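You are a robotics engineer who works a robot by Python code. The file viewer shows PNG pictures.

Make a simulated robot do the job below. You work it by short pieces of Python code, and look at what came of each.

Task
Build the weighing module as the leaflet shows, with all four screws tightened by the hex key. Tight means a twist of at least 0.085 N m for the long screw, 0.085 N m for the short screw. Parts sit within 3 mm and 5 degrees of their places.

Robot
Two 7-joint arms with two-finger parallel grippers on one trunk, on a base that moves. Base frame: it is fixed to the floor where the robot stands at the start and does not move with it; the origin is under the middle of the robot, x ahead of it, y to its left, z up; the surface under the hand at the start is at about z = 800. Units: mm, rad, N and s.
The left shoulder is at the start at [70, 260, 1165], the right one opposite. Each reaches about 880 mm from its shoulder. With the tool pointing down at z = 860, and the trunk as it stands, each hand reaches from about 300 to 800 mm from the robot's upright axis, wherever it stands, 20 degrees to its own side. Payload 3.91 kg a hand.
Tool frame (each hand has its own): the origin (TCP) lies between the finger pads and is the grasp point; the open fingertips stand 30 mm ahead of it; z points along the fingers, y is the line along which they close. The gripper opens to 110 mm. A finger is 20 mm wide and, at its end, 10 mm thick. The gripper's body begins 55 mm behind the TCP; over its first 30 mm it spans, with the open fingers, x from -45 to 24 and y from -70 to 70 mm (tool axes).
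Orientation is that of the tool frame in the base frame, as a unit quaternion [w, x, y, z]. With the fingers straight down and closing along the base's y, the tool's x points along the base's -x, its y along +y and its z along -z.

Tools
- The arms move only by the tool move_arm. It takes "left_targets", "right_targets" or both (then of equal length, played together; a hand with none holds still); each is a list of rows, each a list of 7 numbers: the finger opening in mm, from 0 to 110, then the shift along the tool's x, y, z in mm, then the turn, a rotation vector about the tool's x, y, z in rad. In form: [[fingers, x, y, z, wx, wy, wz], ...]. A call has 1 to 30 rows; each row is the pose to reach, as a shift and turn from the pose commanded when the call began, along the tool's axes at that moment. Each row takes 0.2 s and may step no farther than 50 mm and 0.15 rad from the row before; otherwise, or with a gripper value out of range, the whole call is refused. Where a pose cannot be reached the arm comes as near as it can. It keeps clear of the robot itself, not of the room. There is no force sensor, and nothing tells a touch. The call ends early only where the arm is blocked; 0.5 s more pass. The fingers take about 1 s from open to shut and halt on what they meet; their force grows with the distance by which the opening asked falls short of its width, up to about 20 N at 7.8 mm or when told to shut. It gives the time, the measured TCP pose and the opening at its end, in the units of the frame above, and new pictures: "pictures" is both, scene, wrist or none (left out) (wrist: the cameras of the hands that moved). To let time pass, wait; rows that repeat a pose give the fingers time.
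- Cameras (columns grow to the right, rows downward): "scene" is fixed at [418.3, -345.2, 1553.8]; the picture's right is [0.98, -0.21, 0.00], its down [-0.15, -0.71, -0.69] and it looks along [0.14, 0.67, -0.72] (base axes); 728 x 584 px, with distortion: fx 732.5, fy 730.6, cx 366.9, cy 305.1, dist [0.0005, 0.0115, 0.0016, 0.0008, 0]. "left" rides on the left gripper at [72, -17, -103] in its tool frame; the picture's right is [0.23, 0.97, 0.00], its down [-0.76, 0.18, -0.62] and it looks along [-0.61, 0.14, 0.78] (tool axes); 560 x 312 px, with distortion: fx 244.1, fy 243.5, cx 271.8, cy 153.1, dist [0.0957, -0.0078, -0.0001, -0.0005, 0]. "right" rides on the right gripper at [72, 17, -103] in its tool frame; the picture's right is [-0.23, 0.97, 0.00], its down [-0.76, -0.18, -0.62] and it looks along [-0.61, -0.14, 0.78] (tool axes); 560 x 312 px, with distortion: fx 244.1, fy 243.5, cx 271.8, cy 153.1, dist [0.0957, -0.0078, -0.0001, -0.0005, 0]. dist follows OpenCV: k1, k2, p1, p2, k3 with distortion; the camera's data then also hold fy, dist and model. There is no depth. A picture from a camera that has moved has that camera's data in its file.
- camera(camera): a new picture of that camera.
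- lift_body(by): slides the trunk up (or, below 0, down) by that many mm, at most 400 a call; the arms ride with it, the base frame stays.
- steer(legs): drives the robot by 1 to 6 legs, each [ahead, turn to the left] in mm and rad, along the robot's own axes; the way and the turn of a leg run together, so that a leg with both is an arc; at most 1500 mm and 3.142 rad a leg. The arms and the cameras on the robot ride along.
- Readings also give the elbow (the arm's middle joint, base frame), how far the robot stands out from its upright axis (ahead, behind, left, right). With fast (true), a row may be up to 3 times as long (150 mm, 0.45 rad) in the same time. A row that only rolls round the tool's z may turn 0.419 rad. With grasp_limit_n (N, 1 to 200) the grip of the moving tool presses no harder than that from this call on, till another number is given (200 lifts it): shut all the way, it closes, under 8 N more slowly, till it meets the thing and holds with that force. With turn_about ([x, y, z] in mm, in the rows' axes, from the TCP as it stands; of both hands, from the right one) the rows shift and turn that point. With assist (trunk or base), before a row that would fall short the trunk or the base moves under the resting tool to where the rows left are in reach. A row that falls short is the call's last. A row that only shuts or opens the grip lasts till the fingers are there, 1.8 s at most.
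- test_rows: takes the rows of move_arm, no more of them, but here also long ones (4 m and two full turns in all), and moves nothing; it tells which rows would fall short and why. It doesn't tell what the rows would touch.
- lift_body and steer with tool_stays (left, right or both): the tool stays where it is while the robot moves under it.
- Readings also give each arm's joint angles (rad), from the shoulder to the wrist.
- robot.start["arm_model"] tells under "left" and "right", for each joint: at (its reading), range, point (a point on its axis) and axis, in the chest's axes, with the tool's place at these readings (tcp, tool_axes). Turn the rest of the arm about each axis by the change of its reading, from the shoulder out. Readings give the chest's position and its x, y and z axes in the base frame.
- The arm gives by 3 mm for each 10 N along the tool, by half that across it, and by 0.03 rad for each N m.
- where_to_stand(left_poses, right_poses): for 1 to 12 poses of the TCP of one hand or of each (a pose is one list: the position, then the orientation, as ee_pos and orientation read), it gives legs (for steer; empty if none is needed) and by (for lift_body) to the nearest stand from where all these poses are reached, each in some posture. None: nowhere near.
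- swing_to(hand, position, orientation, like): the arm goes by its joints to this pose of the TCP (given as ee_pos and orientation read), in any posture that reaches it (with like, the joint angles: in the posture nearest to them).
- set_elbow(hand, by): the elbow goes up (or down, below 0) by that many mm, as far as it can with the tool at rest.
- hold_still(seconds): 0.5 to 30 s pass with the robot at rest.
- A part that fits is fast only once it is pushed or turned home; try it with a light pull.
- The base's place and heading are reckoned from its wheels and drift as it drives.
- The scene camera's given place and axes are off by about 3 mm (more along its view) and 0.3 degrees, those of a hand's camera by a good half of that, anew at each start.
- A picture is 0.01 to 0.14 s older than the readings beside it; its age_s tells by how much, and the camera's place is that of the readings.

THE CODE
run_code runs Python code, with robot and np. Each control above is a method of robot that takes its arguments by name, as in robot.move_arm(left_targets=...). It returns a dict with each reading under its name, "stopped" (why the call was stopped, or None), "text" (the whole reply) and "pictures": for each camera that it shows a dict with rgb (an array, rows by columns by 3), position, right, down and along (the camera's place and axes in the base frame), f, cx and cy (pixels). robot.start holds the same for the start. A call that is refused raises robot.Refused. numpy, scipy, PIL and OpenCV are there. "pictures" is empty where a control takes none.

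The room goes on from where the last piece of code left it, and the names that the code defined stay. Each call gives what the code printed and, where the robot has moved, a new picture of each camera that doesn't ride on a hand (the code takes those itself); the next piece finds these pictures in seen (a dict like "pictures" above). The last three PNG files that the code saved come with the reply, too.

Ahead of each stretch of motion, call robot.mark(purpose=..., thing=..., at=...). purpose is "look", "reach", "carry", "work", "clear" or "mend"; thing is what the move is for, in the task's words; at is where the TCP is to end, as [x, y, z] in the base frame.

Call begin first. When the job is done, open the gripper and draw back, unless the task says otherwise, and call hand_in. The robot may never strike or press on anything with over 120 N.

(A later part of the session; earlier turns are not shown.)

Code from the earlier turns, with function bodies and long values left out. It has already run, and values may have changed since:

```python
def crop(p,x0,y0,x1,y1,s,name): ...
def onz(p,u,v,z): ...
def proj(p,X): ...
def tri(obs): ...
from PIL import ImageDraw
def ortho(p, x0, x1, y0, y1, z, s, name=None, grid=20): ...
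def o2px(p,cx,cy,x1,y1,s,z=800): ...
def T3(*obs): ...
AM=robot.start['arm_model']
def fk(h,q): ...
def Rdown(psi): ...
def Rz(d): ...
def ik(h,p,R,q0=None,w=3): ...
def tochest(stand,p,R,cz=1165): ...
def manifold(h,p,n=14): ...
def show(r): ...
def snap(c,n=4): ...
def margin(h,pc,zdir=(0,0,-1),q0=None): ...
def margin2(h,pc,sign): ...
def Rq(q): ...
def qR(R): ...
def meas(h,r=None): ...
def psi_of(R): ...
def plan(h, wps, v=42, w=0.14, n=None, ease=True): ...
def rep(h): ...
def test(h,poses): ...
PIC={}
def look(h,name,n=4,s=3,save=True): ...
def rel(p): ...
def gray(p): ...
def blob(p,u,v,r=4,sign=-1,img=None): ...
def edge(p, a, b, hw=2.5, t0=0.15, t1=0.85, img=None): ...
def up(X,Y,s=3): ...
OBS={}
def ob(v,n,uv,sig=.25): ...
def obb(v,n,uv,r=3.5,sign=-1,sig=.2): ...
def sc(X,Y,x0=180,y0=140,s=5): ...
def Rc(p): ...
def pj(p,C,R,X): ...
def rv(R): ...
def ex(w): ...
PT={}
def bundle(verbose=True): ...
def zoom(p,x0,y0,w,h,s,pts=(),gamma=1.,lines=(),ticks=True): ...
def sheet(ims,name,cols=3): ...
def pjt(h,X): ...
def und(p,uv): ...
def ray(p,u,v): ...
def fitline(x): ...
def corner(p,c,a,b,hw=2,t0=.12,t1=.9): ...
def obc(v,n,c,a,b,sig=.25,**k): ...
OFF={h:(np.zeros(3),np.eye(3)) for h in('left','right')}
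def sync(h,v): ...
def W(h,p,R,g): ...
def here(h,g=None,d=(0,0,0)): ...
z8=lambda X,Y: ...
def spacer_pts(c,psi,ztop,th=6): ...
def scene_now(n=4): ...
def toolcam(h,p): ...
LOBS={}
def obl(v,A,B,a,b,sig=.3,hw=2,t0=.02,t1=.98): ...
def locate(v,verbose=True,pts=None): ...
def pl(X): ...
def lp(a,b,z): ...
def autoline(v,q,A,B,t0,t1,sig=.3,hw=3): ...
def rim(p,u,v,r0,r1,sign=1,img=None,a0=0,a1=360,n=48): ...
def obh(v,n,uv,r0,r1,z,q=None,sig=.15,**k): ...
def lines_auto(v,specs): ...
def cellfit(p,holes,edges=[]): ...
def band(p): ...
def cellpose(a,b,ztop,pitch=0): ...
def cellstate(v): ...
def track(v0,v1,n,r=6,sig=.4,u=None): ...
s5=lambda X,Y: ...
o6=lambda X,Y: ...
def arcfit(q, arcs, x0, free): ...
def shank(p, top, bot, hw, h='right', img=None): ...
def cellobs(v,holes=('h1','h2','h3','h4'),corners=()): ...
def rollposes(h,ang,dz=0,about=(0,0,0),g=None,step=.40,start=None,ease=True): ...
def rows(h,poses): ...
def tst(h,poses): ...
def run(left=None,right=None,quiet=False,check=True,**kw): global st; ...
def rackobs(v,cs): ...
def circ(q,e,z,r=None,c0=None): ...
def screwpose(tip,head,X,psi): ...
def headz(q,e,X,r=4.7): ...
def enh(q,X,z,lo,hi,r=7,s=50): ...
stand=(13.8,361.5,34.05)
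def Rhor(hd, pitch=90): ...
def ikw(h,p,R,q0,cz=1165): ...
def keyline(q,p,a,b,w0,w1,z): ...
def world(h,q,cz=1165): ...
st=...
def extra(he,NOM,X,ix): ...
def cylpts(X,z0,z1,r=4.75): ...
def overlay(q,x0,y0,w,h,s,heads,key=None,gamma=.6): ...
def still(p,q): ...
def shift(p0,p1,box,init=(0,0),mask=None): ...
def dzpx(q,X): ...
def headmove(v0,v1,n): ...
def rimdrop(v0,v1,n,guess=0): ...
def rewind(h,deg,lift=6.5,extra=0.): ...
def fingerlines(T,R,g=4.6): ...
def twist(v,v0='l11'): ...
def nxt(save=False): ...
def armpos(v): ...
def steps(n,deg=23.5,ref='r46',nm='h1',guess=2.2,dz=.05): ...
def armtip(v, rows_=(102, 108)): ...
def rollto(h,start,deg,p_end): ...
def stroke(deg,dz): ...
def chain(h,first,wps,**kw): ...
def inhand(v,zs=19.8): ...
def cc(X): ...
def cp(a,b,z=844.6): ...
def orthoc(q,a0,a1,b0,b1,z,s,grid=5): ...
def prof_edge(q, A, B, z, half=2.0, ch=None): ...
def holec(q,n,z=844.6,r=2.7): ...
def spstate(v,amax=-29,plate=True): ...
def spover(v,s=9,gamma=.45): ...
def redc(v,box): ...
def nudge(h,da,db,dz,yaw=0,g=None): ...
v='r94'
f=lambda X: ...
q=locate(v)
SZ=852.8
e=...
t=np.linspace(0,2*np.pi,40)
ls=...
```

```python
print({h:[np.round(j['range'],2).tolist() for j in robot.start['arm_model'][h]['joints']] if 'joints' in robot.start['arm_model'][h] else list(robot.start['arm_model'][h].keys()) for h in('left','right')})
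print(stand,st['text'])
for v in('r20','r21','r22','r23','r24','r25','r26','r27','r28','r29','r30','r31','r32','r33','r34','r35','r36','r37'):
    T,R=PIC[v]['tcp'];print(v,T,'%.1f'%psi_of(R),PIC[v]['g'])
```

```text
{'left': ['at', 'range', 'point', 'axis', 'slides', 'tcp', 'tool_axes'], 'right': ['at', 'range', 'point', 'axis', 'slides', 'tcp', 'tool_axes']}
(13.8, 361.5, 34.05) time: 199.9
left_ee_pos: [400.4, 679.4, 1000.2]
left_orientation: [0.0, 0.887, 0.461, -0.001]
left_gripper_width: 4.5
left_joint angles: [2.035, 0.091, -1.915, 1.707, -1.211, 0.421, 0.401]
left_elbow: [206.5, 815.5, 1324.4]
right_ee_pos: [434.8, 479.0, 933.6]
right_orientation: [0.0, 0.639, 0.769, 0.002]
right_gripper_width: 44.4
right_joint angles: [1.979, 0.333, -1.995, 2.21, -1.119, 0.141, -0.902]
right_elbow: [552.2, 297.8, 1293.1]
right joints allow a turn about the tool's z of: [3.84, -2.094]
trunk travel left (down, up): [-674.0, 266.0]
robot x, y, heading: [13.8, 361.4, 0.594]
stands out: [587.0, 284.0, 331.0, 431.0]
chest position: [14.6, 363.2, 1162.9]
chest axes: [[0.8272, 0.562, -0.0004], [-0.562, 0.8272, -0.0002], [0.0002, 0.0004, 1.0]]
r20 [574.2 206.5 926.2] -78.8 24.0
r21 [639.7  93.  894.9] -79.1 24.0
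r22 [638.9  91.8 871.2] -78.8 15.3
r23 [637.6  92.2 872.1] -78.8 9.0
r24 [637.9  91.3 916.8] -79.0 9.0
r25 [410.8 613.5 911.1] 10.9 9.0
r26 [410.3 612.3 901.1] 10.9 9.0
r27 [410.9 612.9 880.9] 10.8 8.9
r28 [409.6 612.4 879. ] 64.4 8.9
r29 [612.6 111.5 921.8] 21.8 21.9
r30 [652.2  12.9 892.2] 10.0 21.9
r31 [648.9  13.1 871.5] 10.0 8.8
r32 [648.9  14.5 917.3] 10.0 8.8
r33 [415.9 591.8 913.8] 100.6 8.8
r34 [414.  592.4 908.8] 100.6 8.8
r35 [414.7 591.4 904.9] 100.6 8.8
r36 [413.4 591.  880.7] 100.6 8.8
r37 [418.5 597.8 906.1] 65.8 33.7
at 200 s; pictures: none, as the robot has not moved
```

```python
print({h:np.round(AM[h]['range'],2).tolist() for h in AM if h in('left','right')})
sites={'S1':('right',[645.6,52.6,852]),'S1up':('right',[645.6,52.6,900]),'S2':('right',[658.6,-26,852]),'S2up':('right',[658.6,-26,900]),'cov':('right',[545,0,850]),'covup':('right',[545,0,920]),'pan':('right',[510,164,832]),'panup':('right',[510,164,920]),
'h3R':('right',[428.5,517,890]),'h4R':('right',[432,499.5,890]),'h4Rup':('right',[432,499.5,930]),'covR':('right',[411.8,602,870]),'covRup':('right',[411.8,602,930]),
'h3L':('left',[428.5,517,932]),'h4L':('left',[432,499.5,932]),'h1L':('left',[409.7,612,925])}
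for n,(h,p_) in sites.items():
    out=[]
    for cz in(1165,1215,1265):
        q0=np.array(st[h+'_joint angles'][:6])
        m,qq,ps0=margin(h,tochest(stand,p_,np.eye(3),cz)[0],q0=q0);out.append('%.2f %s psi0 %.0f'%(m,np.round(qq,2),(ps0+stand[2])%360))
    print(n,' | '.join(out))
```

```text
{'left': [[-1.15, 2.97], [-0.4, 2.57], [-2.57, 2.57], [0.03, 2.51], [-1.47, 1.47], [-2.01, 2.01], [-3.0, 3.0]], 'right': [[-1.15, 2.97], [-0.4, 2.57], [-2.57, 2.57], [0.03, 2.51], [-1.47, 1.47], [-2.01, 2.01], [-3.0, 3.0]]}
S1 0.14 [ 2.19  1.49 -2.43  1.76 -1.33  0.  ] psi0 139 | 0.31 [ 1.84  1.46 -2.26  1.71 -1.16 -0.03] psi0 138 | 0.46 [ 1.53  1.41 -2.1   1.64 -1.   -0.04] psi0 136
S1up -0.02 [ 2.51  1.49 -2.58  1.79 -1.48  0.04] psi0 139 | 0.14 [ 2.18  1.49 -2.42  1.76 -1.32 -0.  ] psi0 138 | 0.32 [ 1.83  1.46 -2.25  1.71 -1.15 -0.03] psi0 138
S2 -0.29 [ 3.07  1.81 -2.86  1.45 -1.76 -0.26] psi0 116 | 0.28 [ 1.91  1.56 -2.29  1.51 -1.19  0.03] psi0 122 | 0.48 [ 1.5   1.49 -2.09  1.46 -0.99  0.06] psi0 123
S2up 0.59 [-0.2   1.98 -0.45  1.68 -0.88  0.33] psi0 134 | -0.29 [ 3.08  1.81 -2.86  1.45 -1.76 -0.27] psi0 116 | 0.29 [ 1.89  1.55 -2.28  1.51 -1.18  0.03] psi0 122
cov 0.42 [ 0.6   1.84 -1.1   2.09 -1.04 -0.03] psi0 141 | 0.49 [ 0.7   1.75 -1.3   2.02 -0.97 -0.12] psi0 138 | 0.58 [ 0.93  1.67 -1.63  1.93 -0.88 -0.17] psi0 135
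covup 0.36 [ 0.51  1.98 -0.88  2.15 -1.11  0.12] psi0 144 | 0.40 [ 0.57  1.88 -1.03  2.11 -1.07  0.01] psi0 142 | 0.46 [ 0.65  1.79 -1.21  2.05 -1.   -0.08] psi0 140
pan 0.15 [ 1.99  1.32 -2.42  2.37 -1.18 -0.23] psi0 179 | 0.25 [ 1.33  1.35 -1.82  2.27 -1.22 -0.35] psi0 174 | 0.36 [ 1.08  1.31 -1.71  2.15 -1.1  -0.43] psi0 167
panup 0.03 [ 2.46  1.32 -2.54  2.48 -1.36  0.04] psi0 185 | 0.09 [ 2.2   1.33 -2.48  2.43 -1.27 -0.13] psi0 182 | 0.17 [ 1.92  1.31 -2.4   2.34 -1.15 -0.26] psi0 178
h3R 0.45 [ 1.91  0.19 -2.1   2.07 -1.02  0.09] psi0 228 | 0.44 [ 1.78  0.18 -2.12  2.01 -1.02 -0.02] psi0 225 | 0.44 [ 1.65  0.18 -2.13  1.93 -1.03 -0.11] psi0 221
h4R 0.40 [ 1.89  0.25 -2.06  2.11 -1.07  0.06] psi0 227 | 0.44 [ 1.78  0.22 -2.13  2.06 -1.03 -0.04] psi0 225 | 0.43 [ 1.65  0.22 -2.13  1.98 -1.04 -0.13] psi0 221
h4Rup 0.37 [ 1.97  0.27 -2.01  2.14 -1.09  0.15] psi0 228 | 0.41 [ 1.87  0.24 -2.08  2.11 -1.06  0.04] psi0 227 | 0.44 [ 1.76  0.22 -2.13  2.05 -1.03 -0.06] psi0 224
covR 0.40 [ 1.82  0.   -2.04  1.77 -1.06  0.15] psi0 224 | 0.40 [ 1.69 -0.01 -2.06  1.7  -1.07  0.06] psi0 221 | 0.39 [ 1.57 -0.01 -2.07  1.61 -1.08 -0.02] psi0 217
covRup 0.42 [ 1.96  0.01 -2.02  1.81 -1.05  0.28] psi0 226 | 0.41 [ 1.84  0.   -2.04  1.77 -1.06  0.17] psi0 224 | 0.40 [ 1.72 -0.   -2.06  1.72 -1.07  0.08] psi0 222
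h3L 0.13 [ 1.81 -0.27 -1.76  1.51 -1.33  0.24] psi0 202 | 0.12 [ 1.68 -0.28 -1.78  1.47 -1.34  0.13] psi0 204 | 0.12 [ 1.55 -0.28 -1.8   1.4  -1.35  0.02] psi0 207
h4L 0.09 [ 1.78 -0.31 -1.72  1.46 -1.38  0.22] psi0 202 | 0.08 [ 1.65 -0.32 -1.75  1.42 -1.38  0.11] psi0 204 | 0.08 [ 1.52 -0.32 -1.76  1.35 -1.39 -0.01] psi0 208
h1L 0.34 [ 1.9  -0.07 -1.95  1.69 -1.13  0.28] psi0 204 | 0.33 [ 1.78 -0.07 -1.97  1.65 -1.14  0.18] psi0 205 | 0.32 [ 1.66 -0.08 -1.99  1.59 -1.15  0.08] psi0 208
at 200 s; pictures: none, as the robot has not moved
```

```python
robot.mark(purpose='reach',thing='short screw',at=[645.6,52.6,876])
st=robot.lift_body(by=120,tool_stays='both');rep('left');rep('right');print(st['stopped'],st['chest position'] if 'chest position' in st else '')
OFF['right']=(np.array([1.0,.3,.3]),np.eye(3))
run(right=plan('right',[W('right',[560,260,930],281,30),W('right',[636,80,905],281,22),W('right',[645.6,52.6,876],281,20)],v=44))
look('right','r95')
```

```text
left p [401.5 679.5 999.1] psi -125.1 z [   -2.    -1. -1000.] g 4.5 | err [ 1.5 -0.5 -0.9] mrad [-0.9  1.8 -1.3] | q [ 1.82  0.05 -2.04  1.68 -1.09  0.2   0.41]
right p [434.9 479.8 933.1] psi -79.4 z [    3.     0. -1000.] g 44.4 | err [ 1.66  2.43 -0.27] mrad [-0.1 -0.7 -6.4] | q [ 1.71  0.28 -2.13  2.08 -1.04 -0.13 -1.  ]
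None [14.5, 362.7, 1284.1]
right p [645.1  52.1 876.4] psi -79.1 z [   -2.     1. -1000.] g 20.7 | err [ 0.5 -0.2  0.7] mrad [ 1.3  1.5 -2.2] | q [ 1.59  1.43 -2.15  1.65 -1.01 -0.04 -2.52]
at 206 s; pictures: scene, r95.png
```

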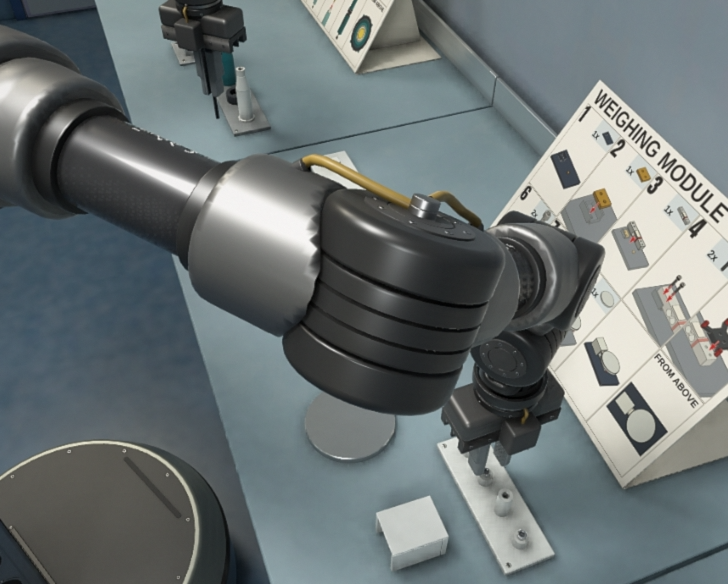

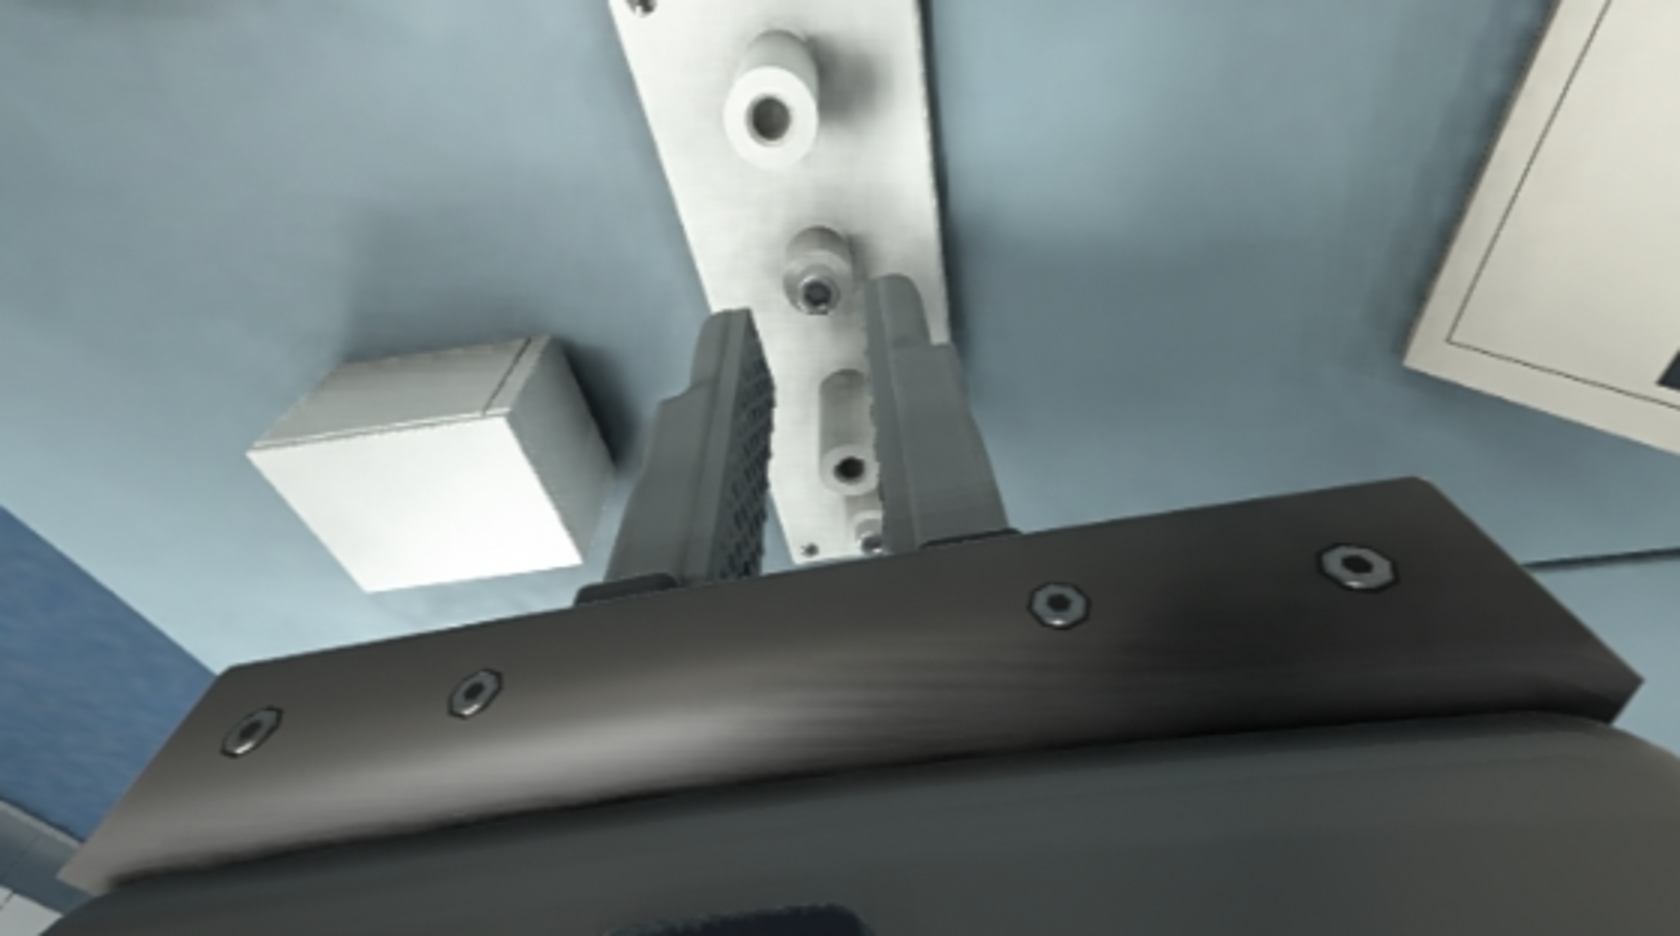

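```python
v='r95';LOBS[v]=[];OBS[v]={};q=locate(v,False)
PT['L1s']=np.r_[PT['L1'][:2],840.4];PT['L2s']=np.r_[PT['L2'][:2],840.4]
for n,r0,r1 in(('L1s',5,11),('L2s',3,7)):
    uv=blob(PIC[v],*proj(q,PT[n])[0],r1);obh(v,n,uv,r0,r1,840.4,q,sig=.4)
autoline(v,q,'rA','rD',.05,.4,.3);autoline(v,q,'rB','rC',.15,.55,.4)
q=locate(v)
S1_=PT['S1']
sheet([zoom(q,255,70,35,40,18,gamma=1,lines=[]),zoom(q,255,70,35,40,18,gamma=1,lines=[proj(q,c) for c in cylpts(S1_,820.6,826.6)]+[proj(q,cylpts(S1_,820.6,0,8)[0])]),ortho(q,S1_[0]-8,S1_[0]+8,S1_[1]-8,S1_[1]+8,826.6,40,None,2)],'s1_82.png',3)
```

```text
r95 L1s [256.54  39.16] dia 6.62 fit 0.05
r95 L2s [282.66 155.89] dia 7.14 fit 0.25
r95 TCP [645.23  52.26 875.74] psi -79.10 zax [  -2.35    2.64 -999.99] vs reading [ 0.13  0.16 -0.66] res {'L1s': (0.03, 0.07), 'L2s': (0.21, -0.33), 'L0': (-0.13, 0.08), 'L1': (0.03, -0.19)}
at 206 s; pictures: s1_82.png
```

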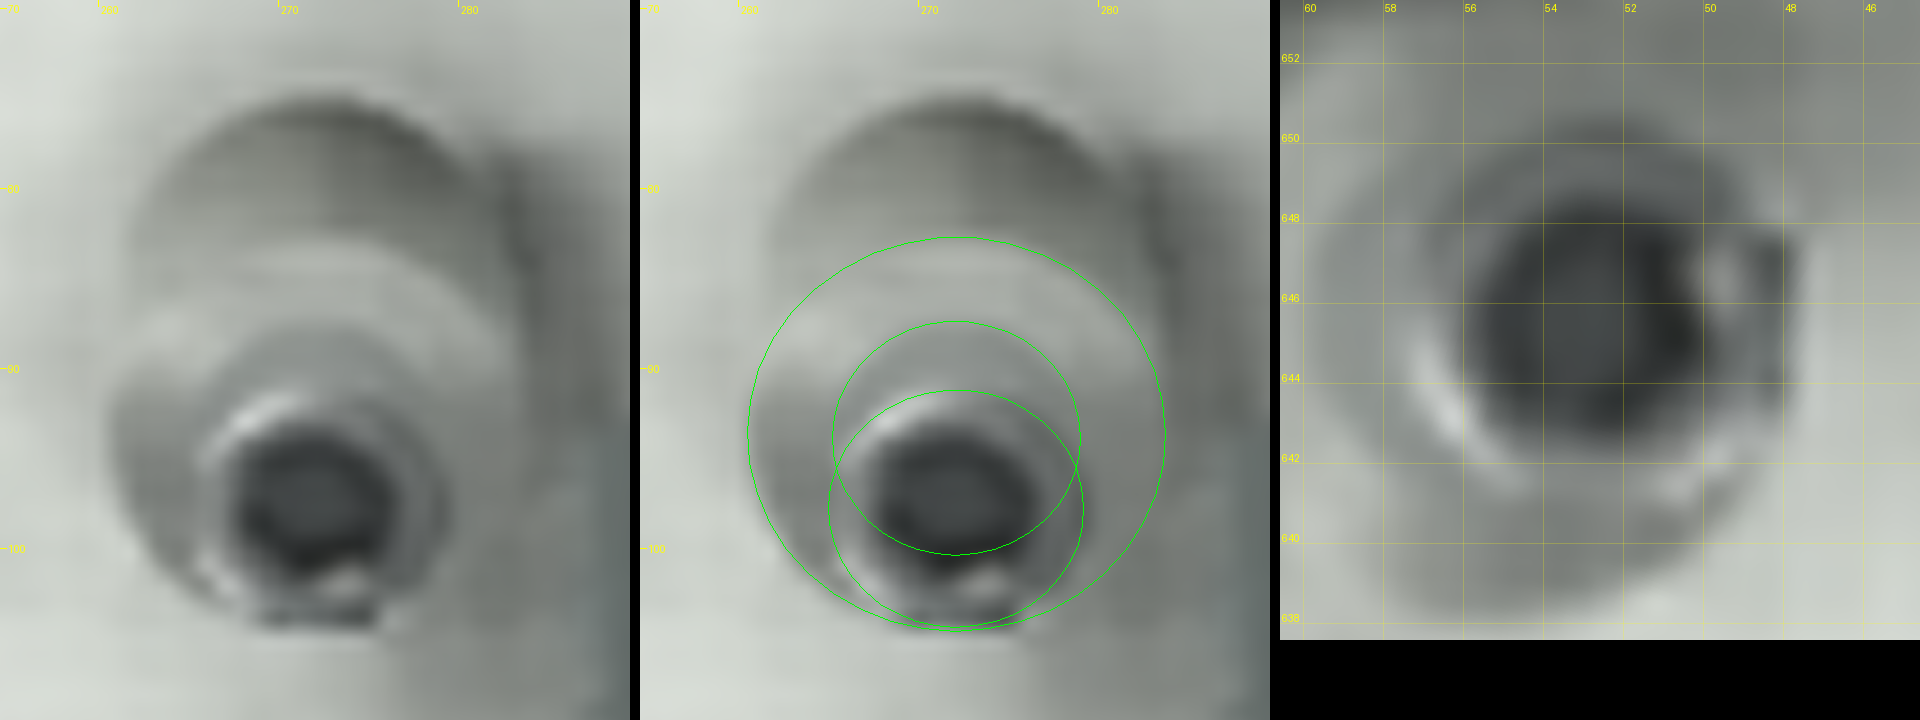

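```python
sync('right','r95');OFF['right']=(OFF['right'][0],np.eye(3))
robot.mark(purpose='reach',thing='short screw',at=[645.6,52.6,852.2])
run(right=plan('right',[W('right',[645.6,52.6,852.0],281,15)],n=3))
look('right','r96',save=False)
v='r96';LOBS[v]=[];OBS[v]={};q=locate(v,False)
for n,r0,r1 in(('L1s',6,13),):
    uv=blob(PIC[v],*proj(q,PT[n])[0],r1);obh(v,n,uv,r0,r1,840.4,q,sig=.3)
autoline(v,q,'rA','rD',.05,.3,.3);autoline(v,q,'rB','rC',.1,.45,.4)
q=locate(v)
zoom(q,230,75,85,70,12,gamma=1,lines=[proj(q,c) for c in cylpts(S1_,820.6,826.6)]+[proj(q,cylpts(S1_,820.6,0,8)[0])]).save('s1_83.png')
```

```text
off [ 0.63 -0.04  0.04] [ 2.63  2.36 -1.73]
right p [646.   54.5 851.7] psi -79.3 z [   -3.     5. -1000.] g 14.4 | err [ 1.03  1.86 -0.26] mrad [ 5.4  3.4 -5. ] | q [ 1.52  1.39 -2.17  1.61 -0.92 -0.03 -2.52]
r96 L1s [252.07  56.55] dia 6.66 fit 0.06
r96 TCP [646.07  53.31 851.63] psi -79.17 zax [  -2.01    3.83 -999.99] vs reading [ 0.07 -1.19 -0.07] res {'L1s': (0.13, -0.01), 'L0': (-0.13, 0.04), 'L1': (0.09, -0.12)}
at 207 s; pictures: scene, s1_83.png
```

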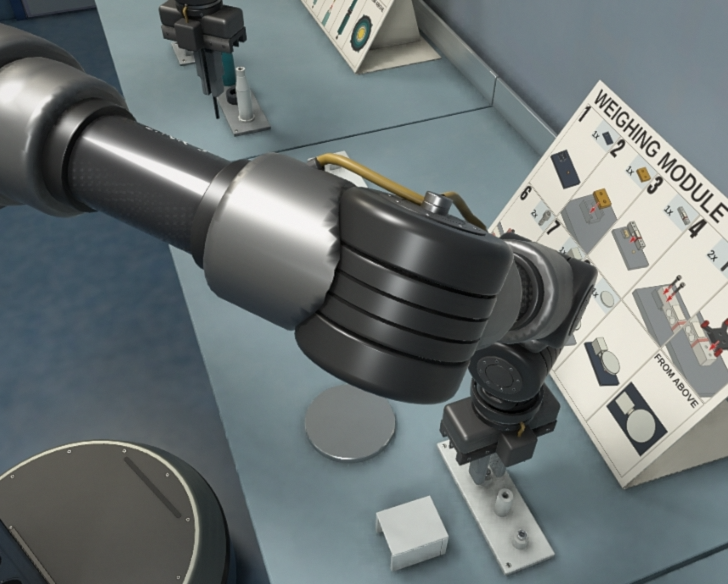

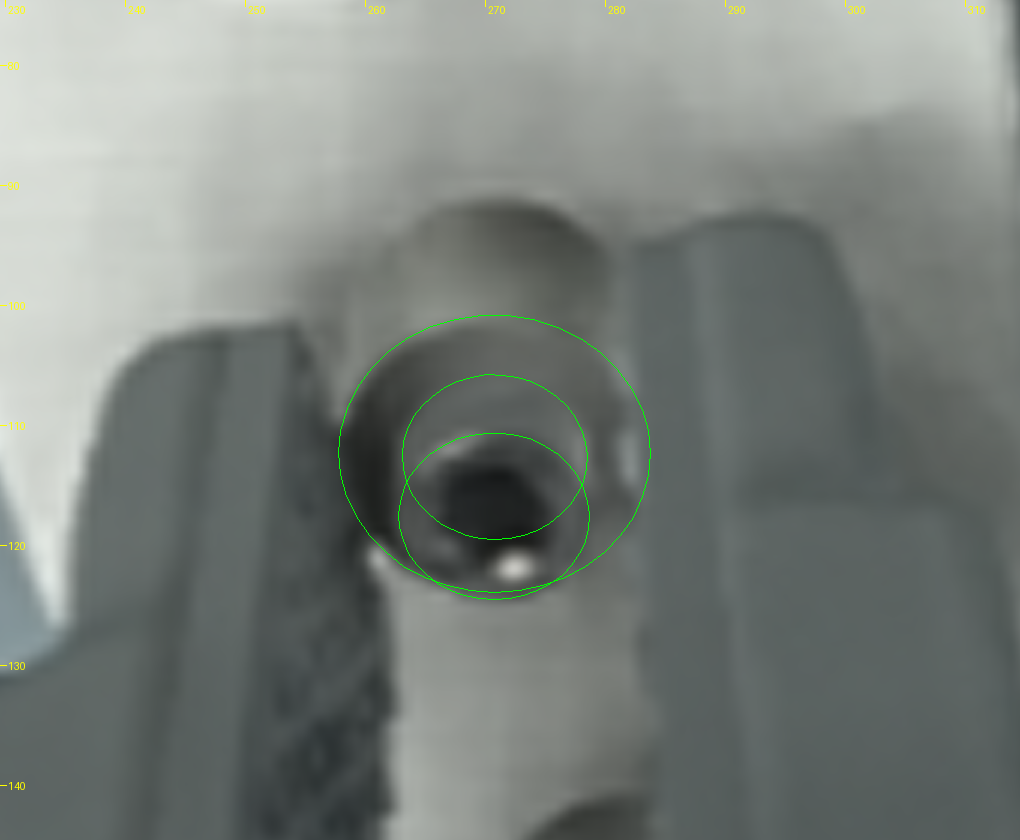

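```python
run(right=[here('right',0)])
look('right','r97',save=False)
if 8<st['right_gripper_width']<10:
    robot.mark(purpose='carry',thing='short screw',at=[428.5,517.2,888.])
    run(right=plan('right',[here('right',0,(0,0,12)),here('right',0,(0,0,34))],n=3))
    look('right','r98',n=8,save=False)
    sheet([zoom(PIC[v],245,80,55,55,16,gamma=.8) for v in('r97','r98')],'s1_84.png',2)
```

```text
right p [646.1  54.3 851.7] psi -79.3 z [   -1.     6. -1000.] g 9.1 | err [ 1.13  1.66 -0.26] mrad [ 5.6  0.5 -5. ] | q [ 1.52  1.39 -2.17  1.61 -0.92 -0.03 -2.52]
right p [645.7  52.5 885.9] psi -79.3 z [   -1.     6. -1000.] g 9.1 | err [ 0.73 -0.14 -0.06] mrad [ 5.6  0.5 -5. ] | q [ 1.6   1.44 -2.12  1.66 -1.05 -0.04 -2.52]
at 208 s; pictures: scene, s1_84.png
```

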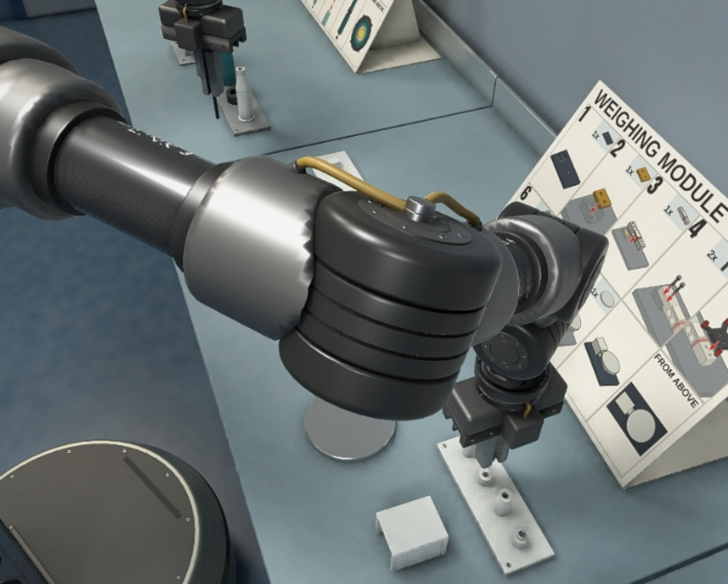

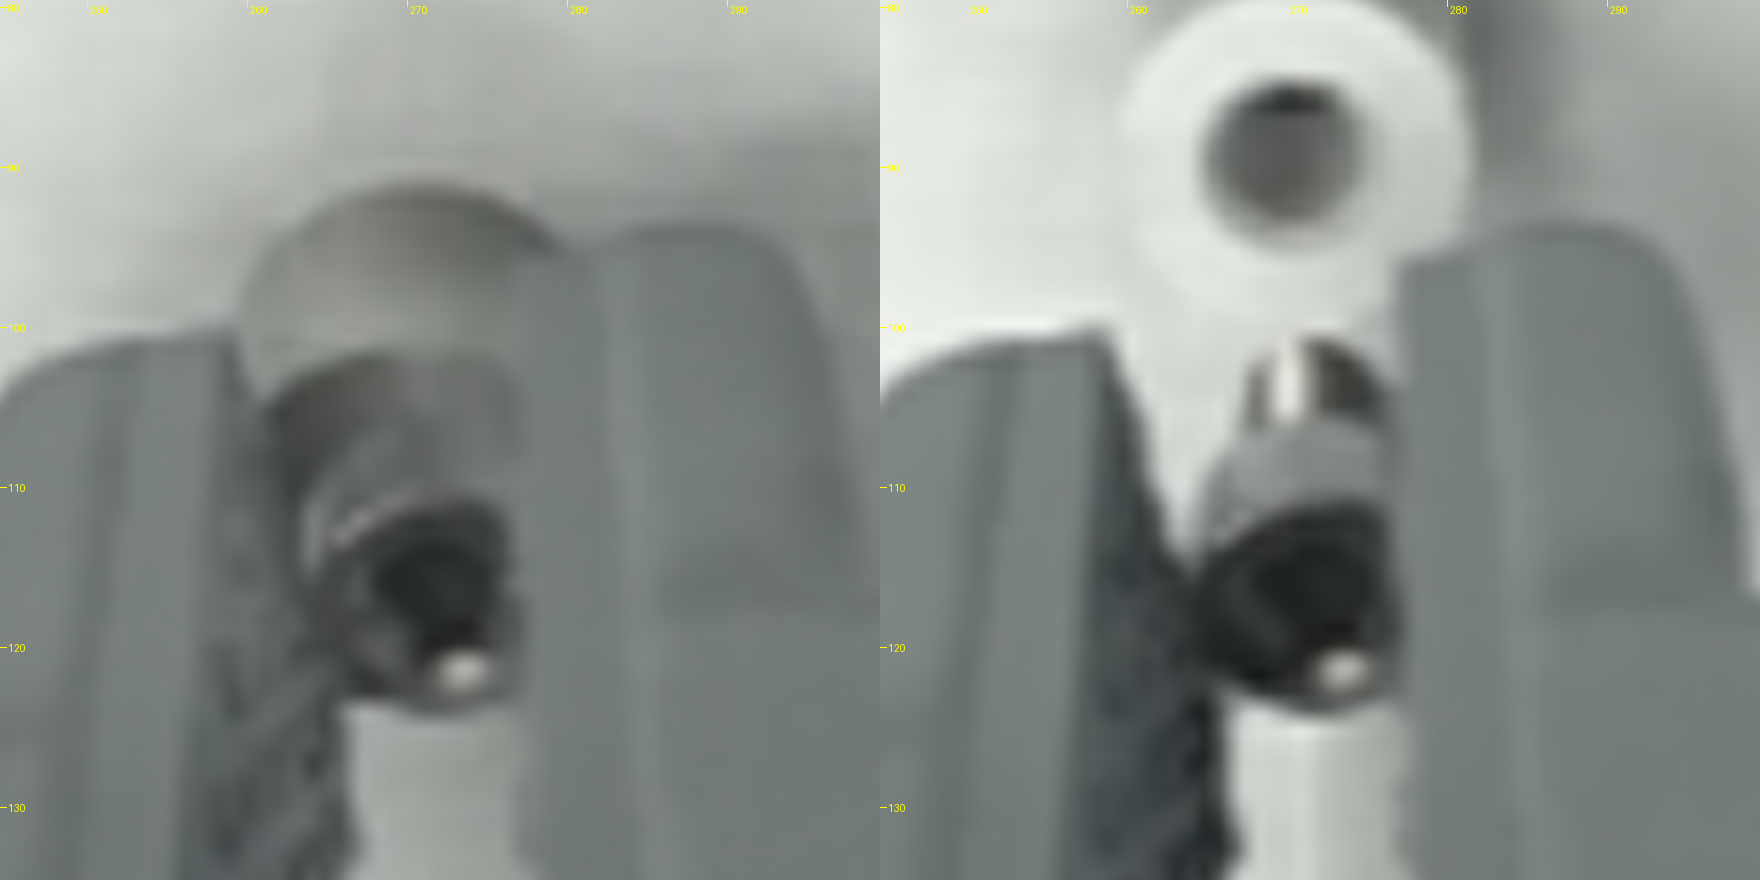

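```python
def screwlines(v,hx,hy,zt,L,tx=None,ty=None):
    tq=toolcam('right',PIC[v]);t=np.linspace(0,2*np.pi,40);tx=hx if tx is None else tx;ty=hy if ty is None else ty
    C=lambda x,y,z,r:proj(tq,np.c_[x+r*np.cos(t),y+r*np.sin(t),np.full(40,z)])
    return [C(hx,hy,zt,4.75),C(hx,hy,zt+6,4.75),C(tx,ty,zt+6+L,2.8)]
tq=toolcam('right',PIC['r98'])
e=rim(PIC['r98'],271.7,117.6,5,8.5,sign=1,a0=70,a1=130,n=10);e2=rim(PIC['r98'],271.7,117.6,5,8.5,sign=1,a0=230,a1=300,n=10)
print(circ(tq,np.r_[e,e2],25.1,r=4.75,c0=(271.7,117.6)))
sheet([zoom(PIC['r98'],255,92,30,38,20,gamma=.8,lines=screwlines('r98',-.7,0,25.1,L)) for L in(10,12,14)],'s1_85.png',3)
```

```text
(array([-1.1,  0.7, 25.1]), 4.568569838922277, 0.05342017484163897)
at 208 s; pictures: s1_85.png
```

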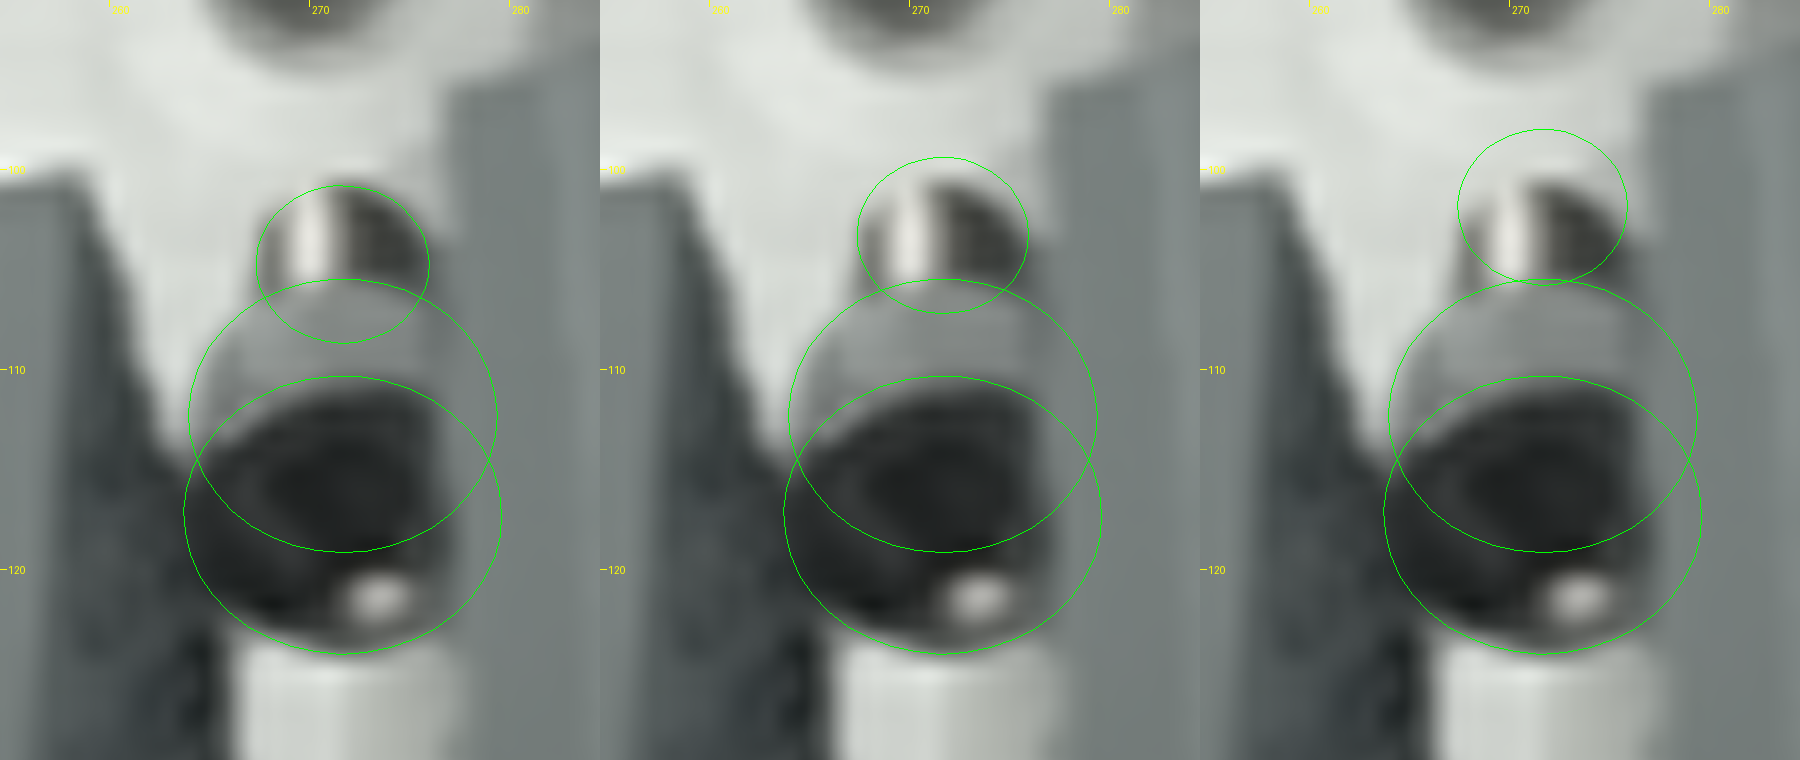

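```python
TIP=np.array([-.9,.05,43.])
PT['q3']=cp(-8.99,0.03,SZ);PT['q4']=cp(8.96,0.0,SZ)
Rt=Rdown(11);tgt=np.r_[PT['h3'][:2],SZ+6]-Rt@TIP
OFF['right']=(np.array([1.3,1.2,.6]),np.eye(3))
run(right=plan('right',[W('right',[625,110,915],290,0),W('right',[540,320,930],330,0),W('right',[440,497,925],368,0),W('right',tgt,11,0)],v=44))
look('right','r99',n=6)
```

```text
right p [426.8 516.9 899.8] psi 10.8 z [   -2.    -2. -1000.] g 9.1 | err [ 0.34  1.11 -1.4 ] mrad [-2.2  1.8 -3.8] | q [ 1.53  0.23 -1.97  1.91 -1.19 -0.17 -2.65]
at 211 s; pictures: scene, r99.png
```

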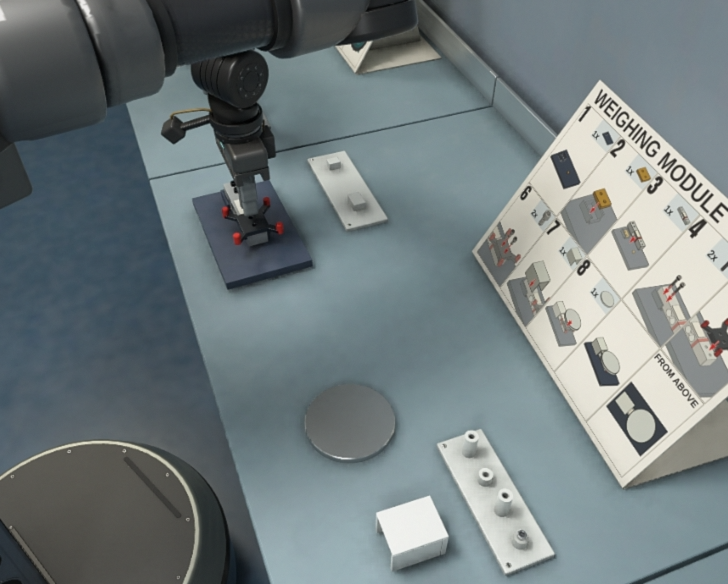

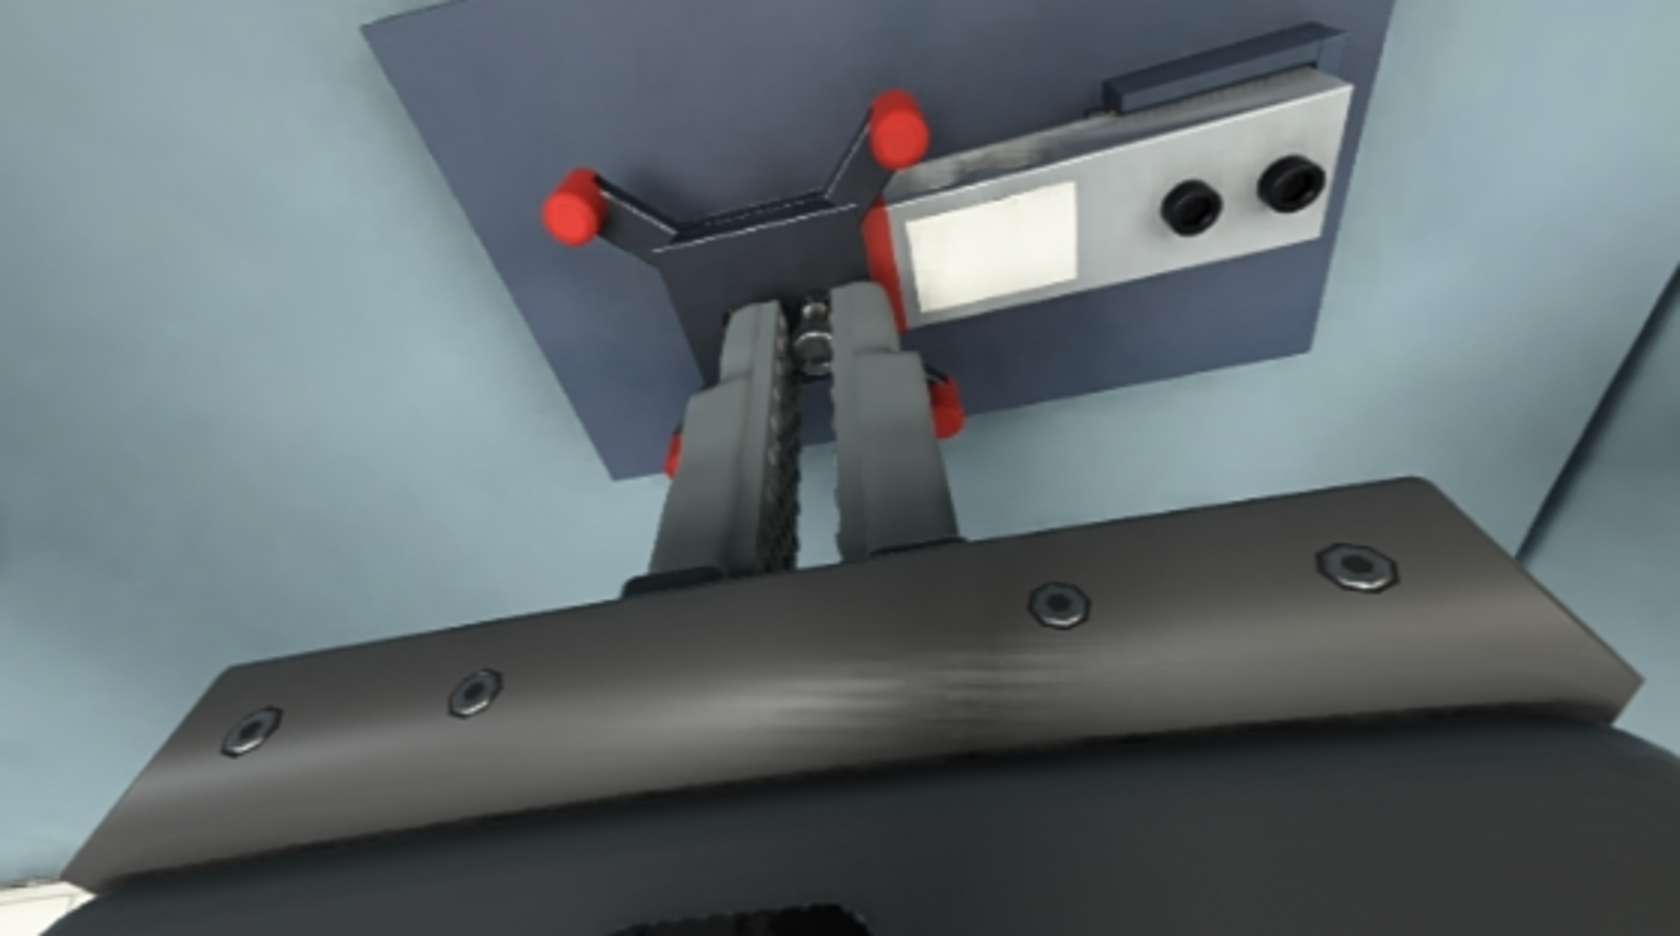

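```python
NB={'plA':('plB','plD'),'plB':('plA','plC'),'plC':('plB','plD'),'plD':('plA','plC')}
def plateobs(v,corners=(),lines=(),keep=False):
    if not keep: LOBS[v]=[];OBS[v]={}
    q=locate(v,False);f=lambda X:proj(q,X)[0]
    for n,l1,l2 in corners:
        e=[PT[n]+(PT[m]-PT[n])/np.linalg.norm(PT[m]-PT[n])*l for m,l in zip(NB[n],(l1,l2))]
        obc(v,n,f(PT[n]),f(e[0]),f(e[1]),hw=3,sig=.35)
    q=locate(v,False)
    for A,B,t0,t1,sg in lines: autoline(v,q,A,B,t0,t1,sg,2.2)
    return locate(v)
q=plateobs('r99',[('plD',25,60),('plC',12,50),('plB',30,70)],[('cL0','cL1',0,.5,.2),('cR0','cR1',0,.55,.2),('bA0','bA1',.1,.9,.2)])
def tipstate(q,n):
    T,R=q['tcp'];x=cc(T+R@TIP);print('tip',x,'err',x[:2]-cc(PT[n])[:2],'above spider %.1f'%(x[2]-SZ));return x[:2]-cc(PT[n])[:2],x[2]-SZ
err,hz=tipstate(q,'h3')
sheet([zoom(q,255,88,30,40,20,gamma=.6),zoom(q,255,88,30,40,20,gamma=.6,lines=screwlines('r99',-.9,.05,25.1,10.3)+[proj(q,cylpts(PT['q3'],SZ,0,3.6)[0])])],'s1_86.png',3)
```

```text
r99 plD [1.54 1.2 ]
r99 plC [-0.36 -0.63]
r99 plB [-0.25 -0.36]
r99 TCP [427.46 516.8  899.68] psi 10.69 zax [   -0.35    -2.22 -1000.  ] vs reading [ 0.66 -0.1  -0.12] res {'plD': (-0.56, -0.88), 'plC': (0.83, 0.34), 'plB': (0.06, -0.04), 'L0': (0.16, 0.01), 'L1': (0.03, 0.04), 'L2': (-0.04, 0.01)}
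tip [ -8.83  -0.19 856.68] err [ 0.22 -0.36] above spider 3.9
at 211 s; pictures: s1_86.png
```

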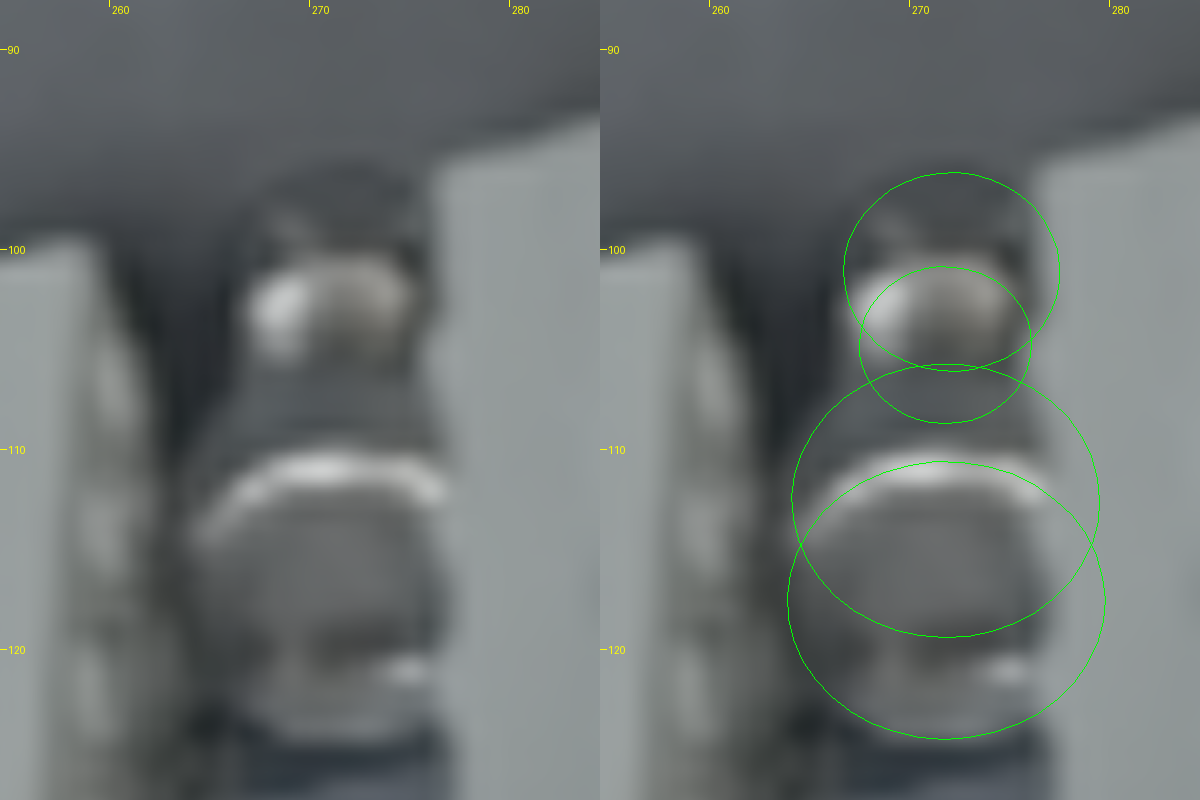

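```python
run(right=[nudge('right',-.2,.35,-3),nudge('right',-.2,.35,-8),nudge('right',-.2,.35,-12)])
look('right','r100',save=False)
q=plateobs('r100',[('plC',12,50),('plB',30,70)],[('cL0','cL1',0,.5,.2),('cR0','cR1',0,.55,.2),('bA0','bA1',.1,.6,.2)])
err,hz=tipstate(q,'h3')
sheet([zoom(q,200,50,130,110,7,gamma=.6),zoom(q,255,88,30,40,20,gamma=.6,lines=screwlines('r100',-.9,.05,25.1,10.3)+[proj(q,cylpts(PT['q3'],SZ,0,3.6)[0])])],'s1_87.png',3)
```

```text
right p [429.6 517.9 888.1] psi 10.8 z [    0.    -2. -1000.] g 8.7 | err [ 2.84  1.85 -1.1 ] mrad [-2.  -0.2 -3.8] | q [ 1.51  0.23 -1.98  1.88 -1.18 -0.18 -2.67]
r100 plC [0.5  0.64]
r100 plB [-0.19  0.71]
r100 TCP [429.32 517.28 888.07] psi 10.69 zax [    0.22    -1.96 -1000.  ] vs reading [-0.28 -0.62 -0.03] res {'plC': (0.2, 0.07), 'plB': (0.24, 0.2), 'L0': (0.06, -0.24), 'L1': (0.07, -0.05), 'L2': (-0.05, -0.07)}
tip [ -8.94   1.75 845.07] err [0.11 1.58] above spider -7.7
at 212 s; pictures: scene, s1_87.png
```

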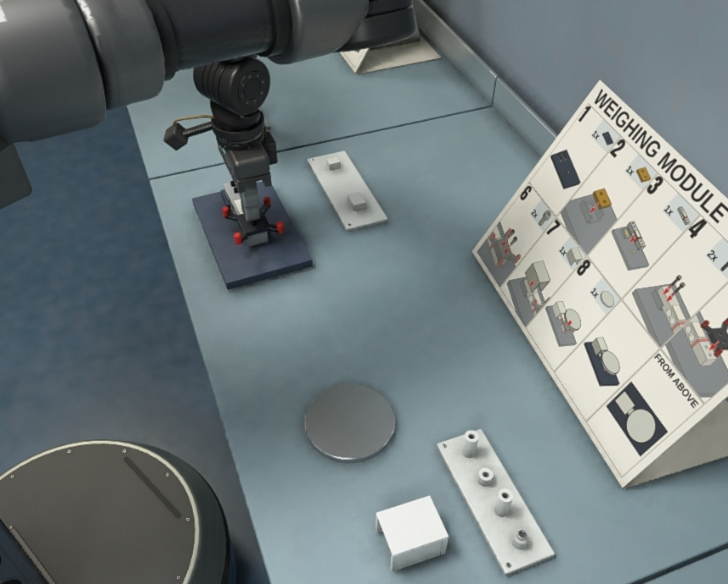

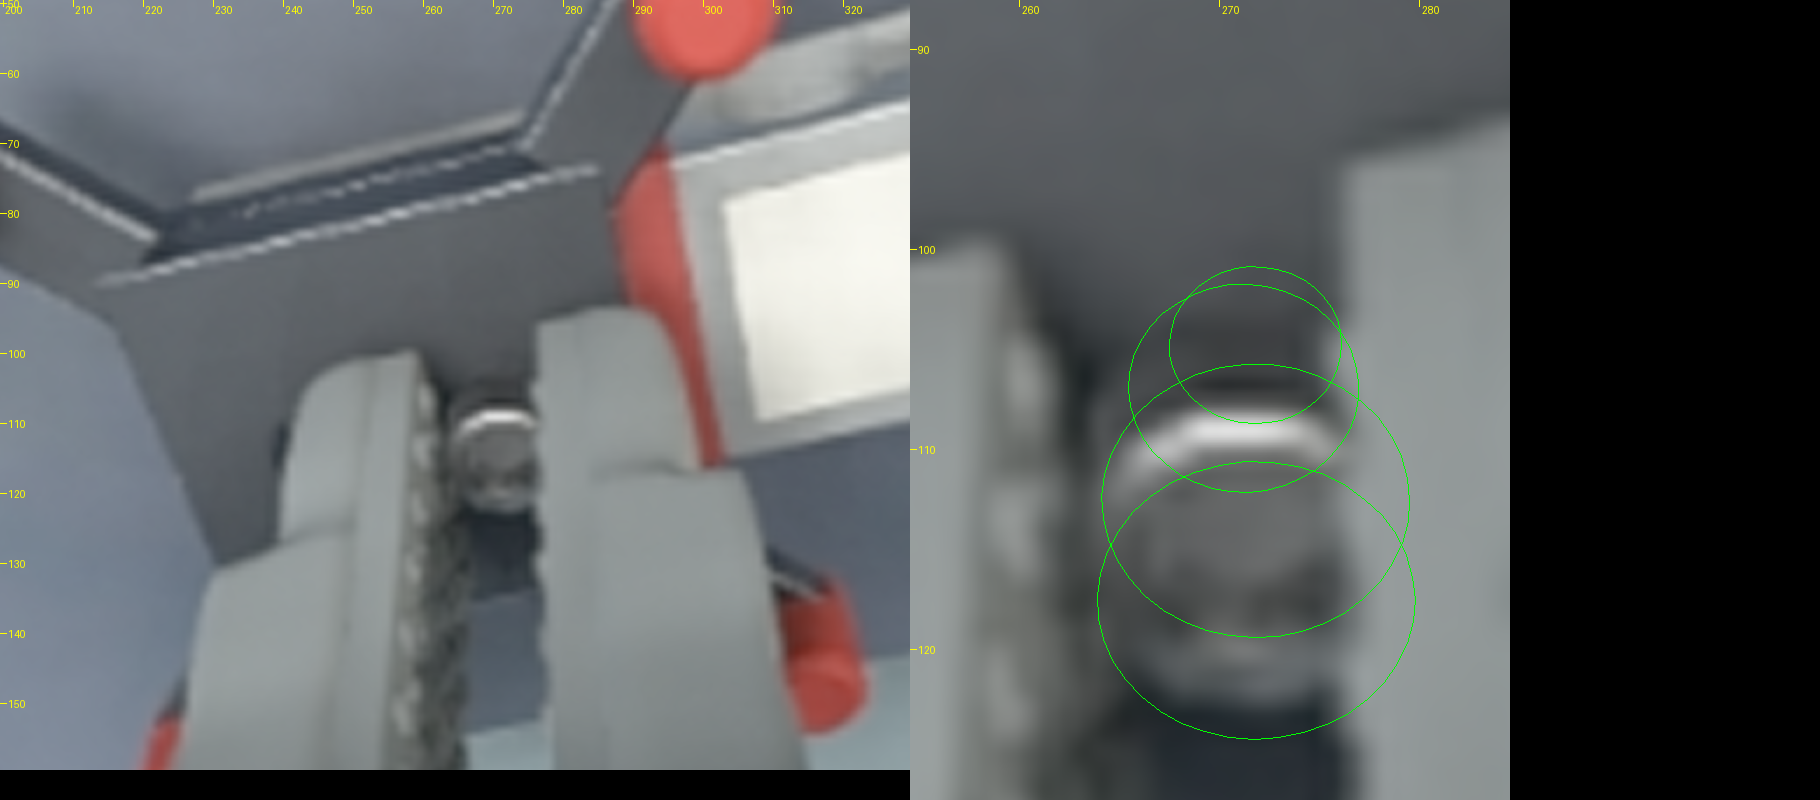

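```python
look('right','r100b',n=16,save=False)
ims=[zoom(PIC[v],256,94,28,36,15,gamma=.8) for v in('r98','r99','r100b','r26','r27','r28','r35','r36')]
for im,v in zip(ims,('r98','r99','r100b','r26','r27','r28','r35','r36')): ImageDraw.Draw(im).text((200,520),v,fill=(255,0,0))
sheet(ims,'s1_88.png',4)
print(shift(PIC['r99'],PIC['r100b'],(265,107,277,126),init=(0,-1.8)))
print(proj(tq,[[-.9,0,25.1],[.1,0,25.1],[-.9,0,26.1],[-.9,1,25.1]]))
```

```text
[-0.18 -1.88]
[[271.75 117.71]
 [271.37 116.28]
 [271.75 116.86]
 [273.38 117.38]]
at 212 s; pictures: s1_88.png
```

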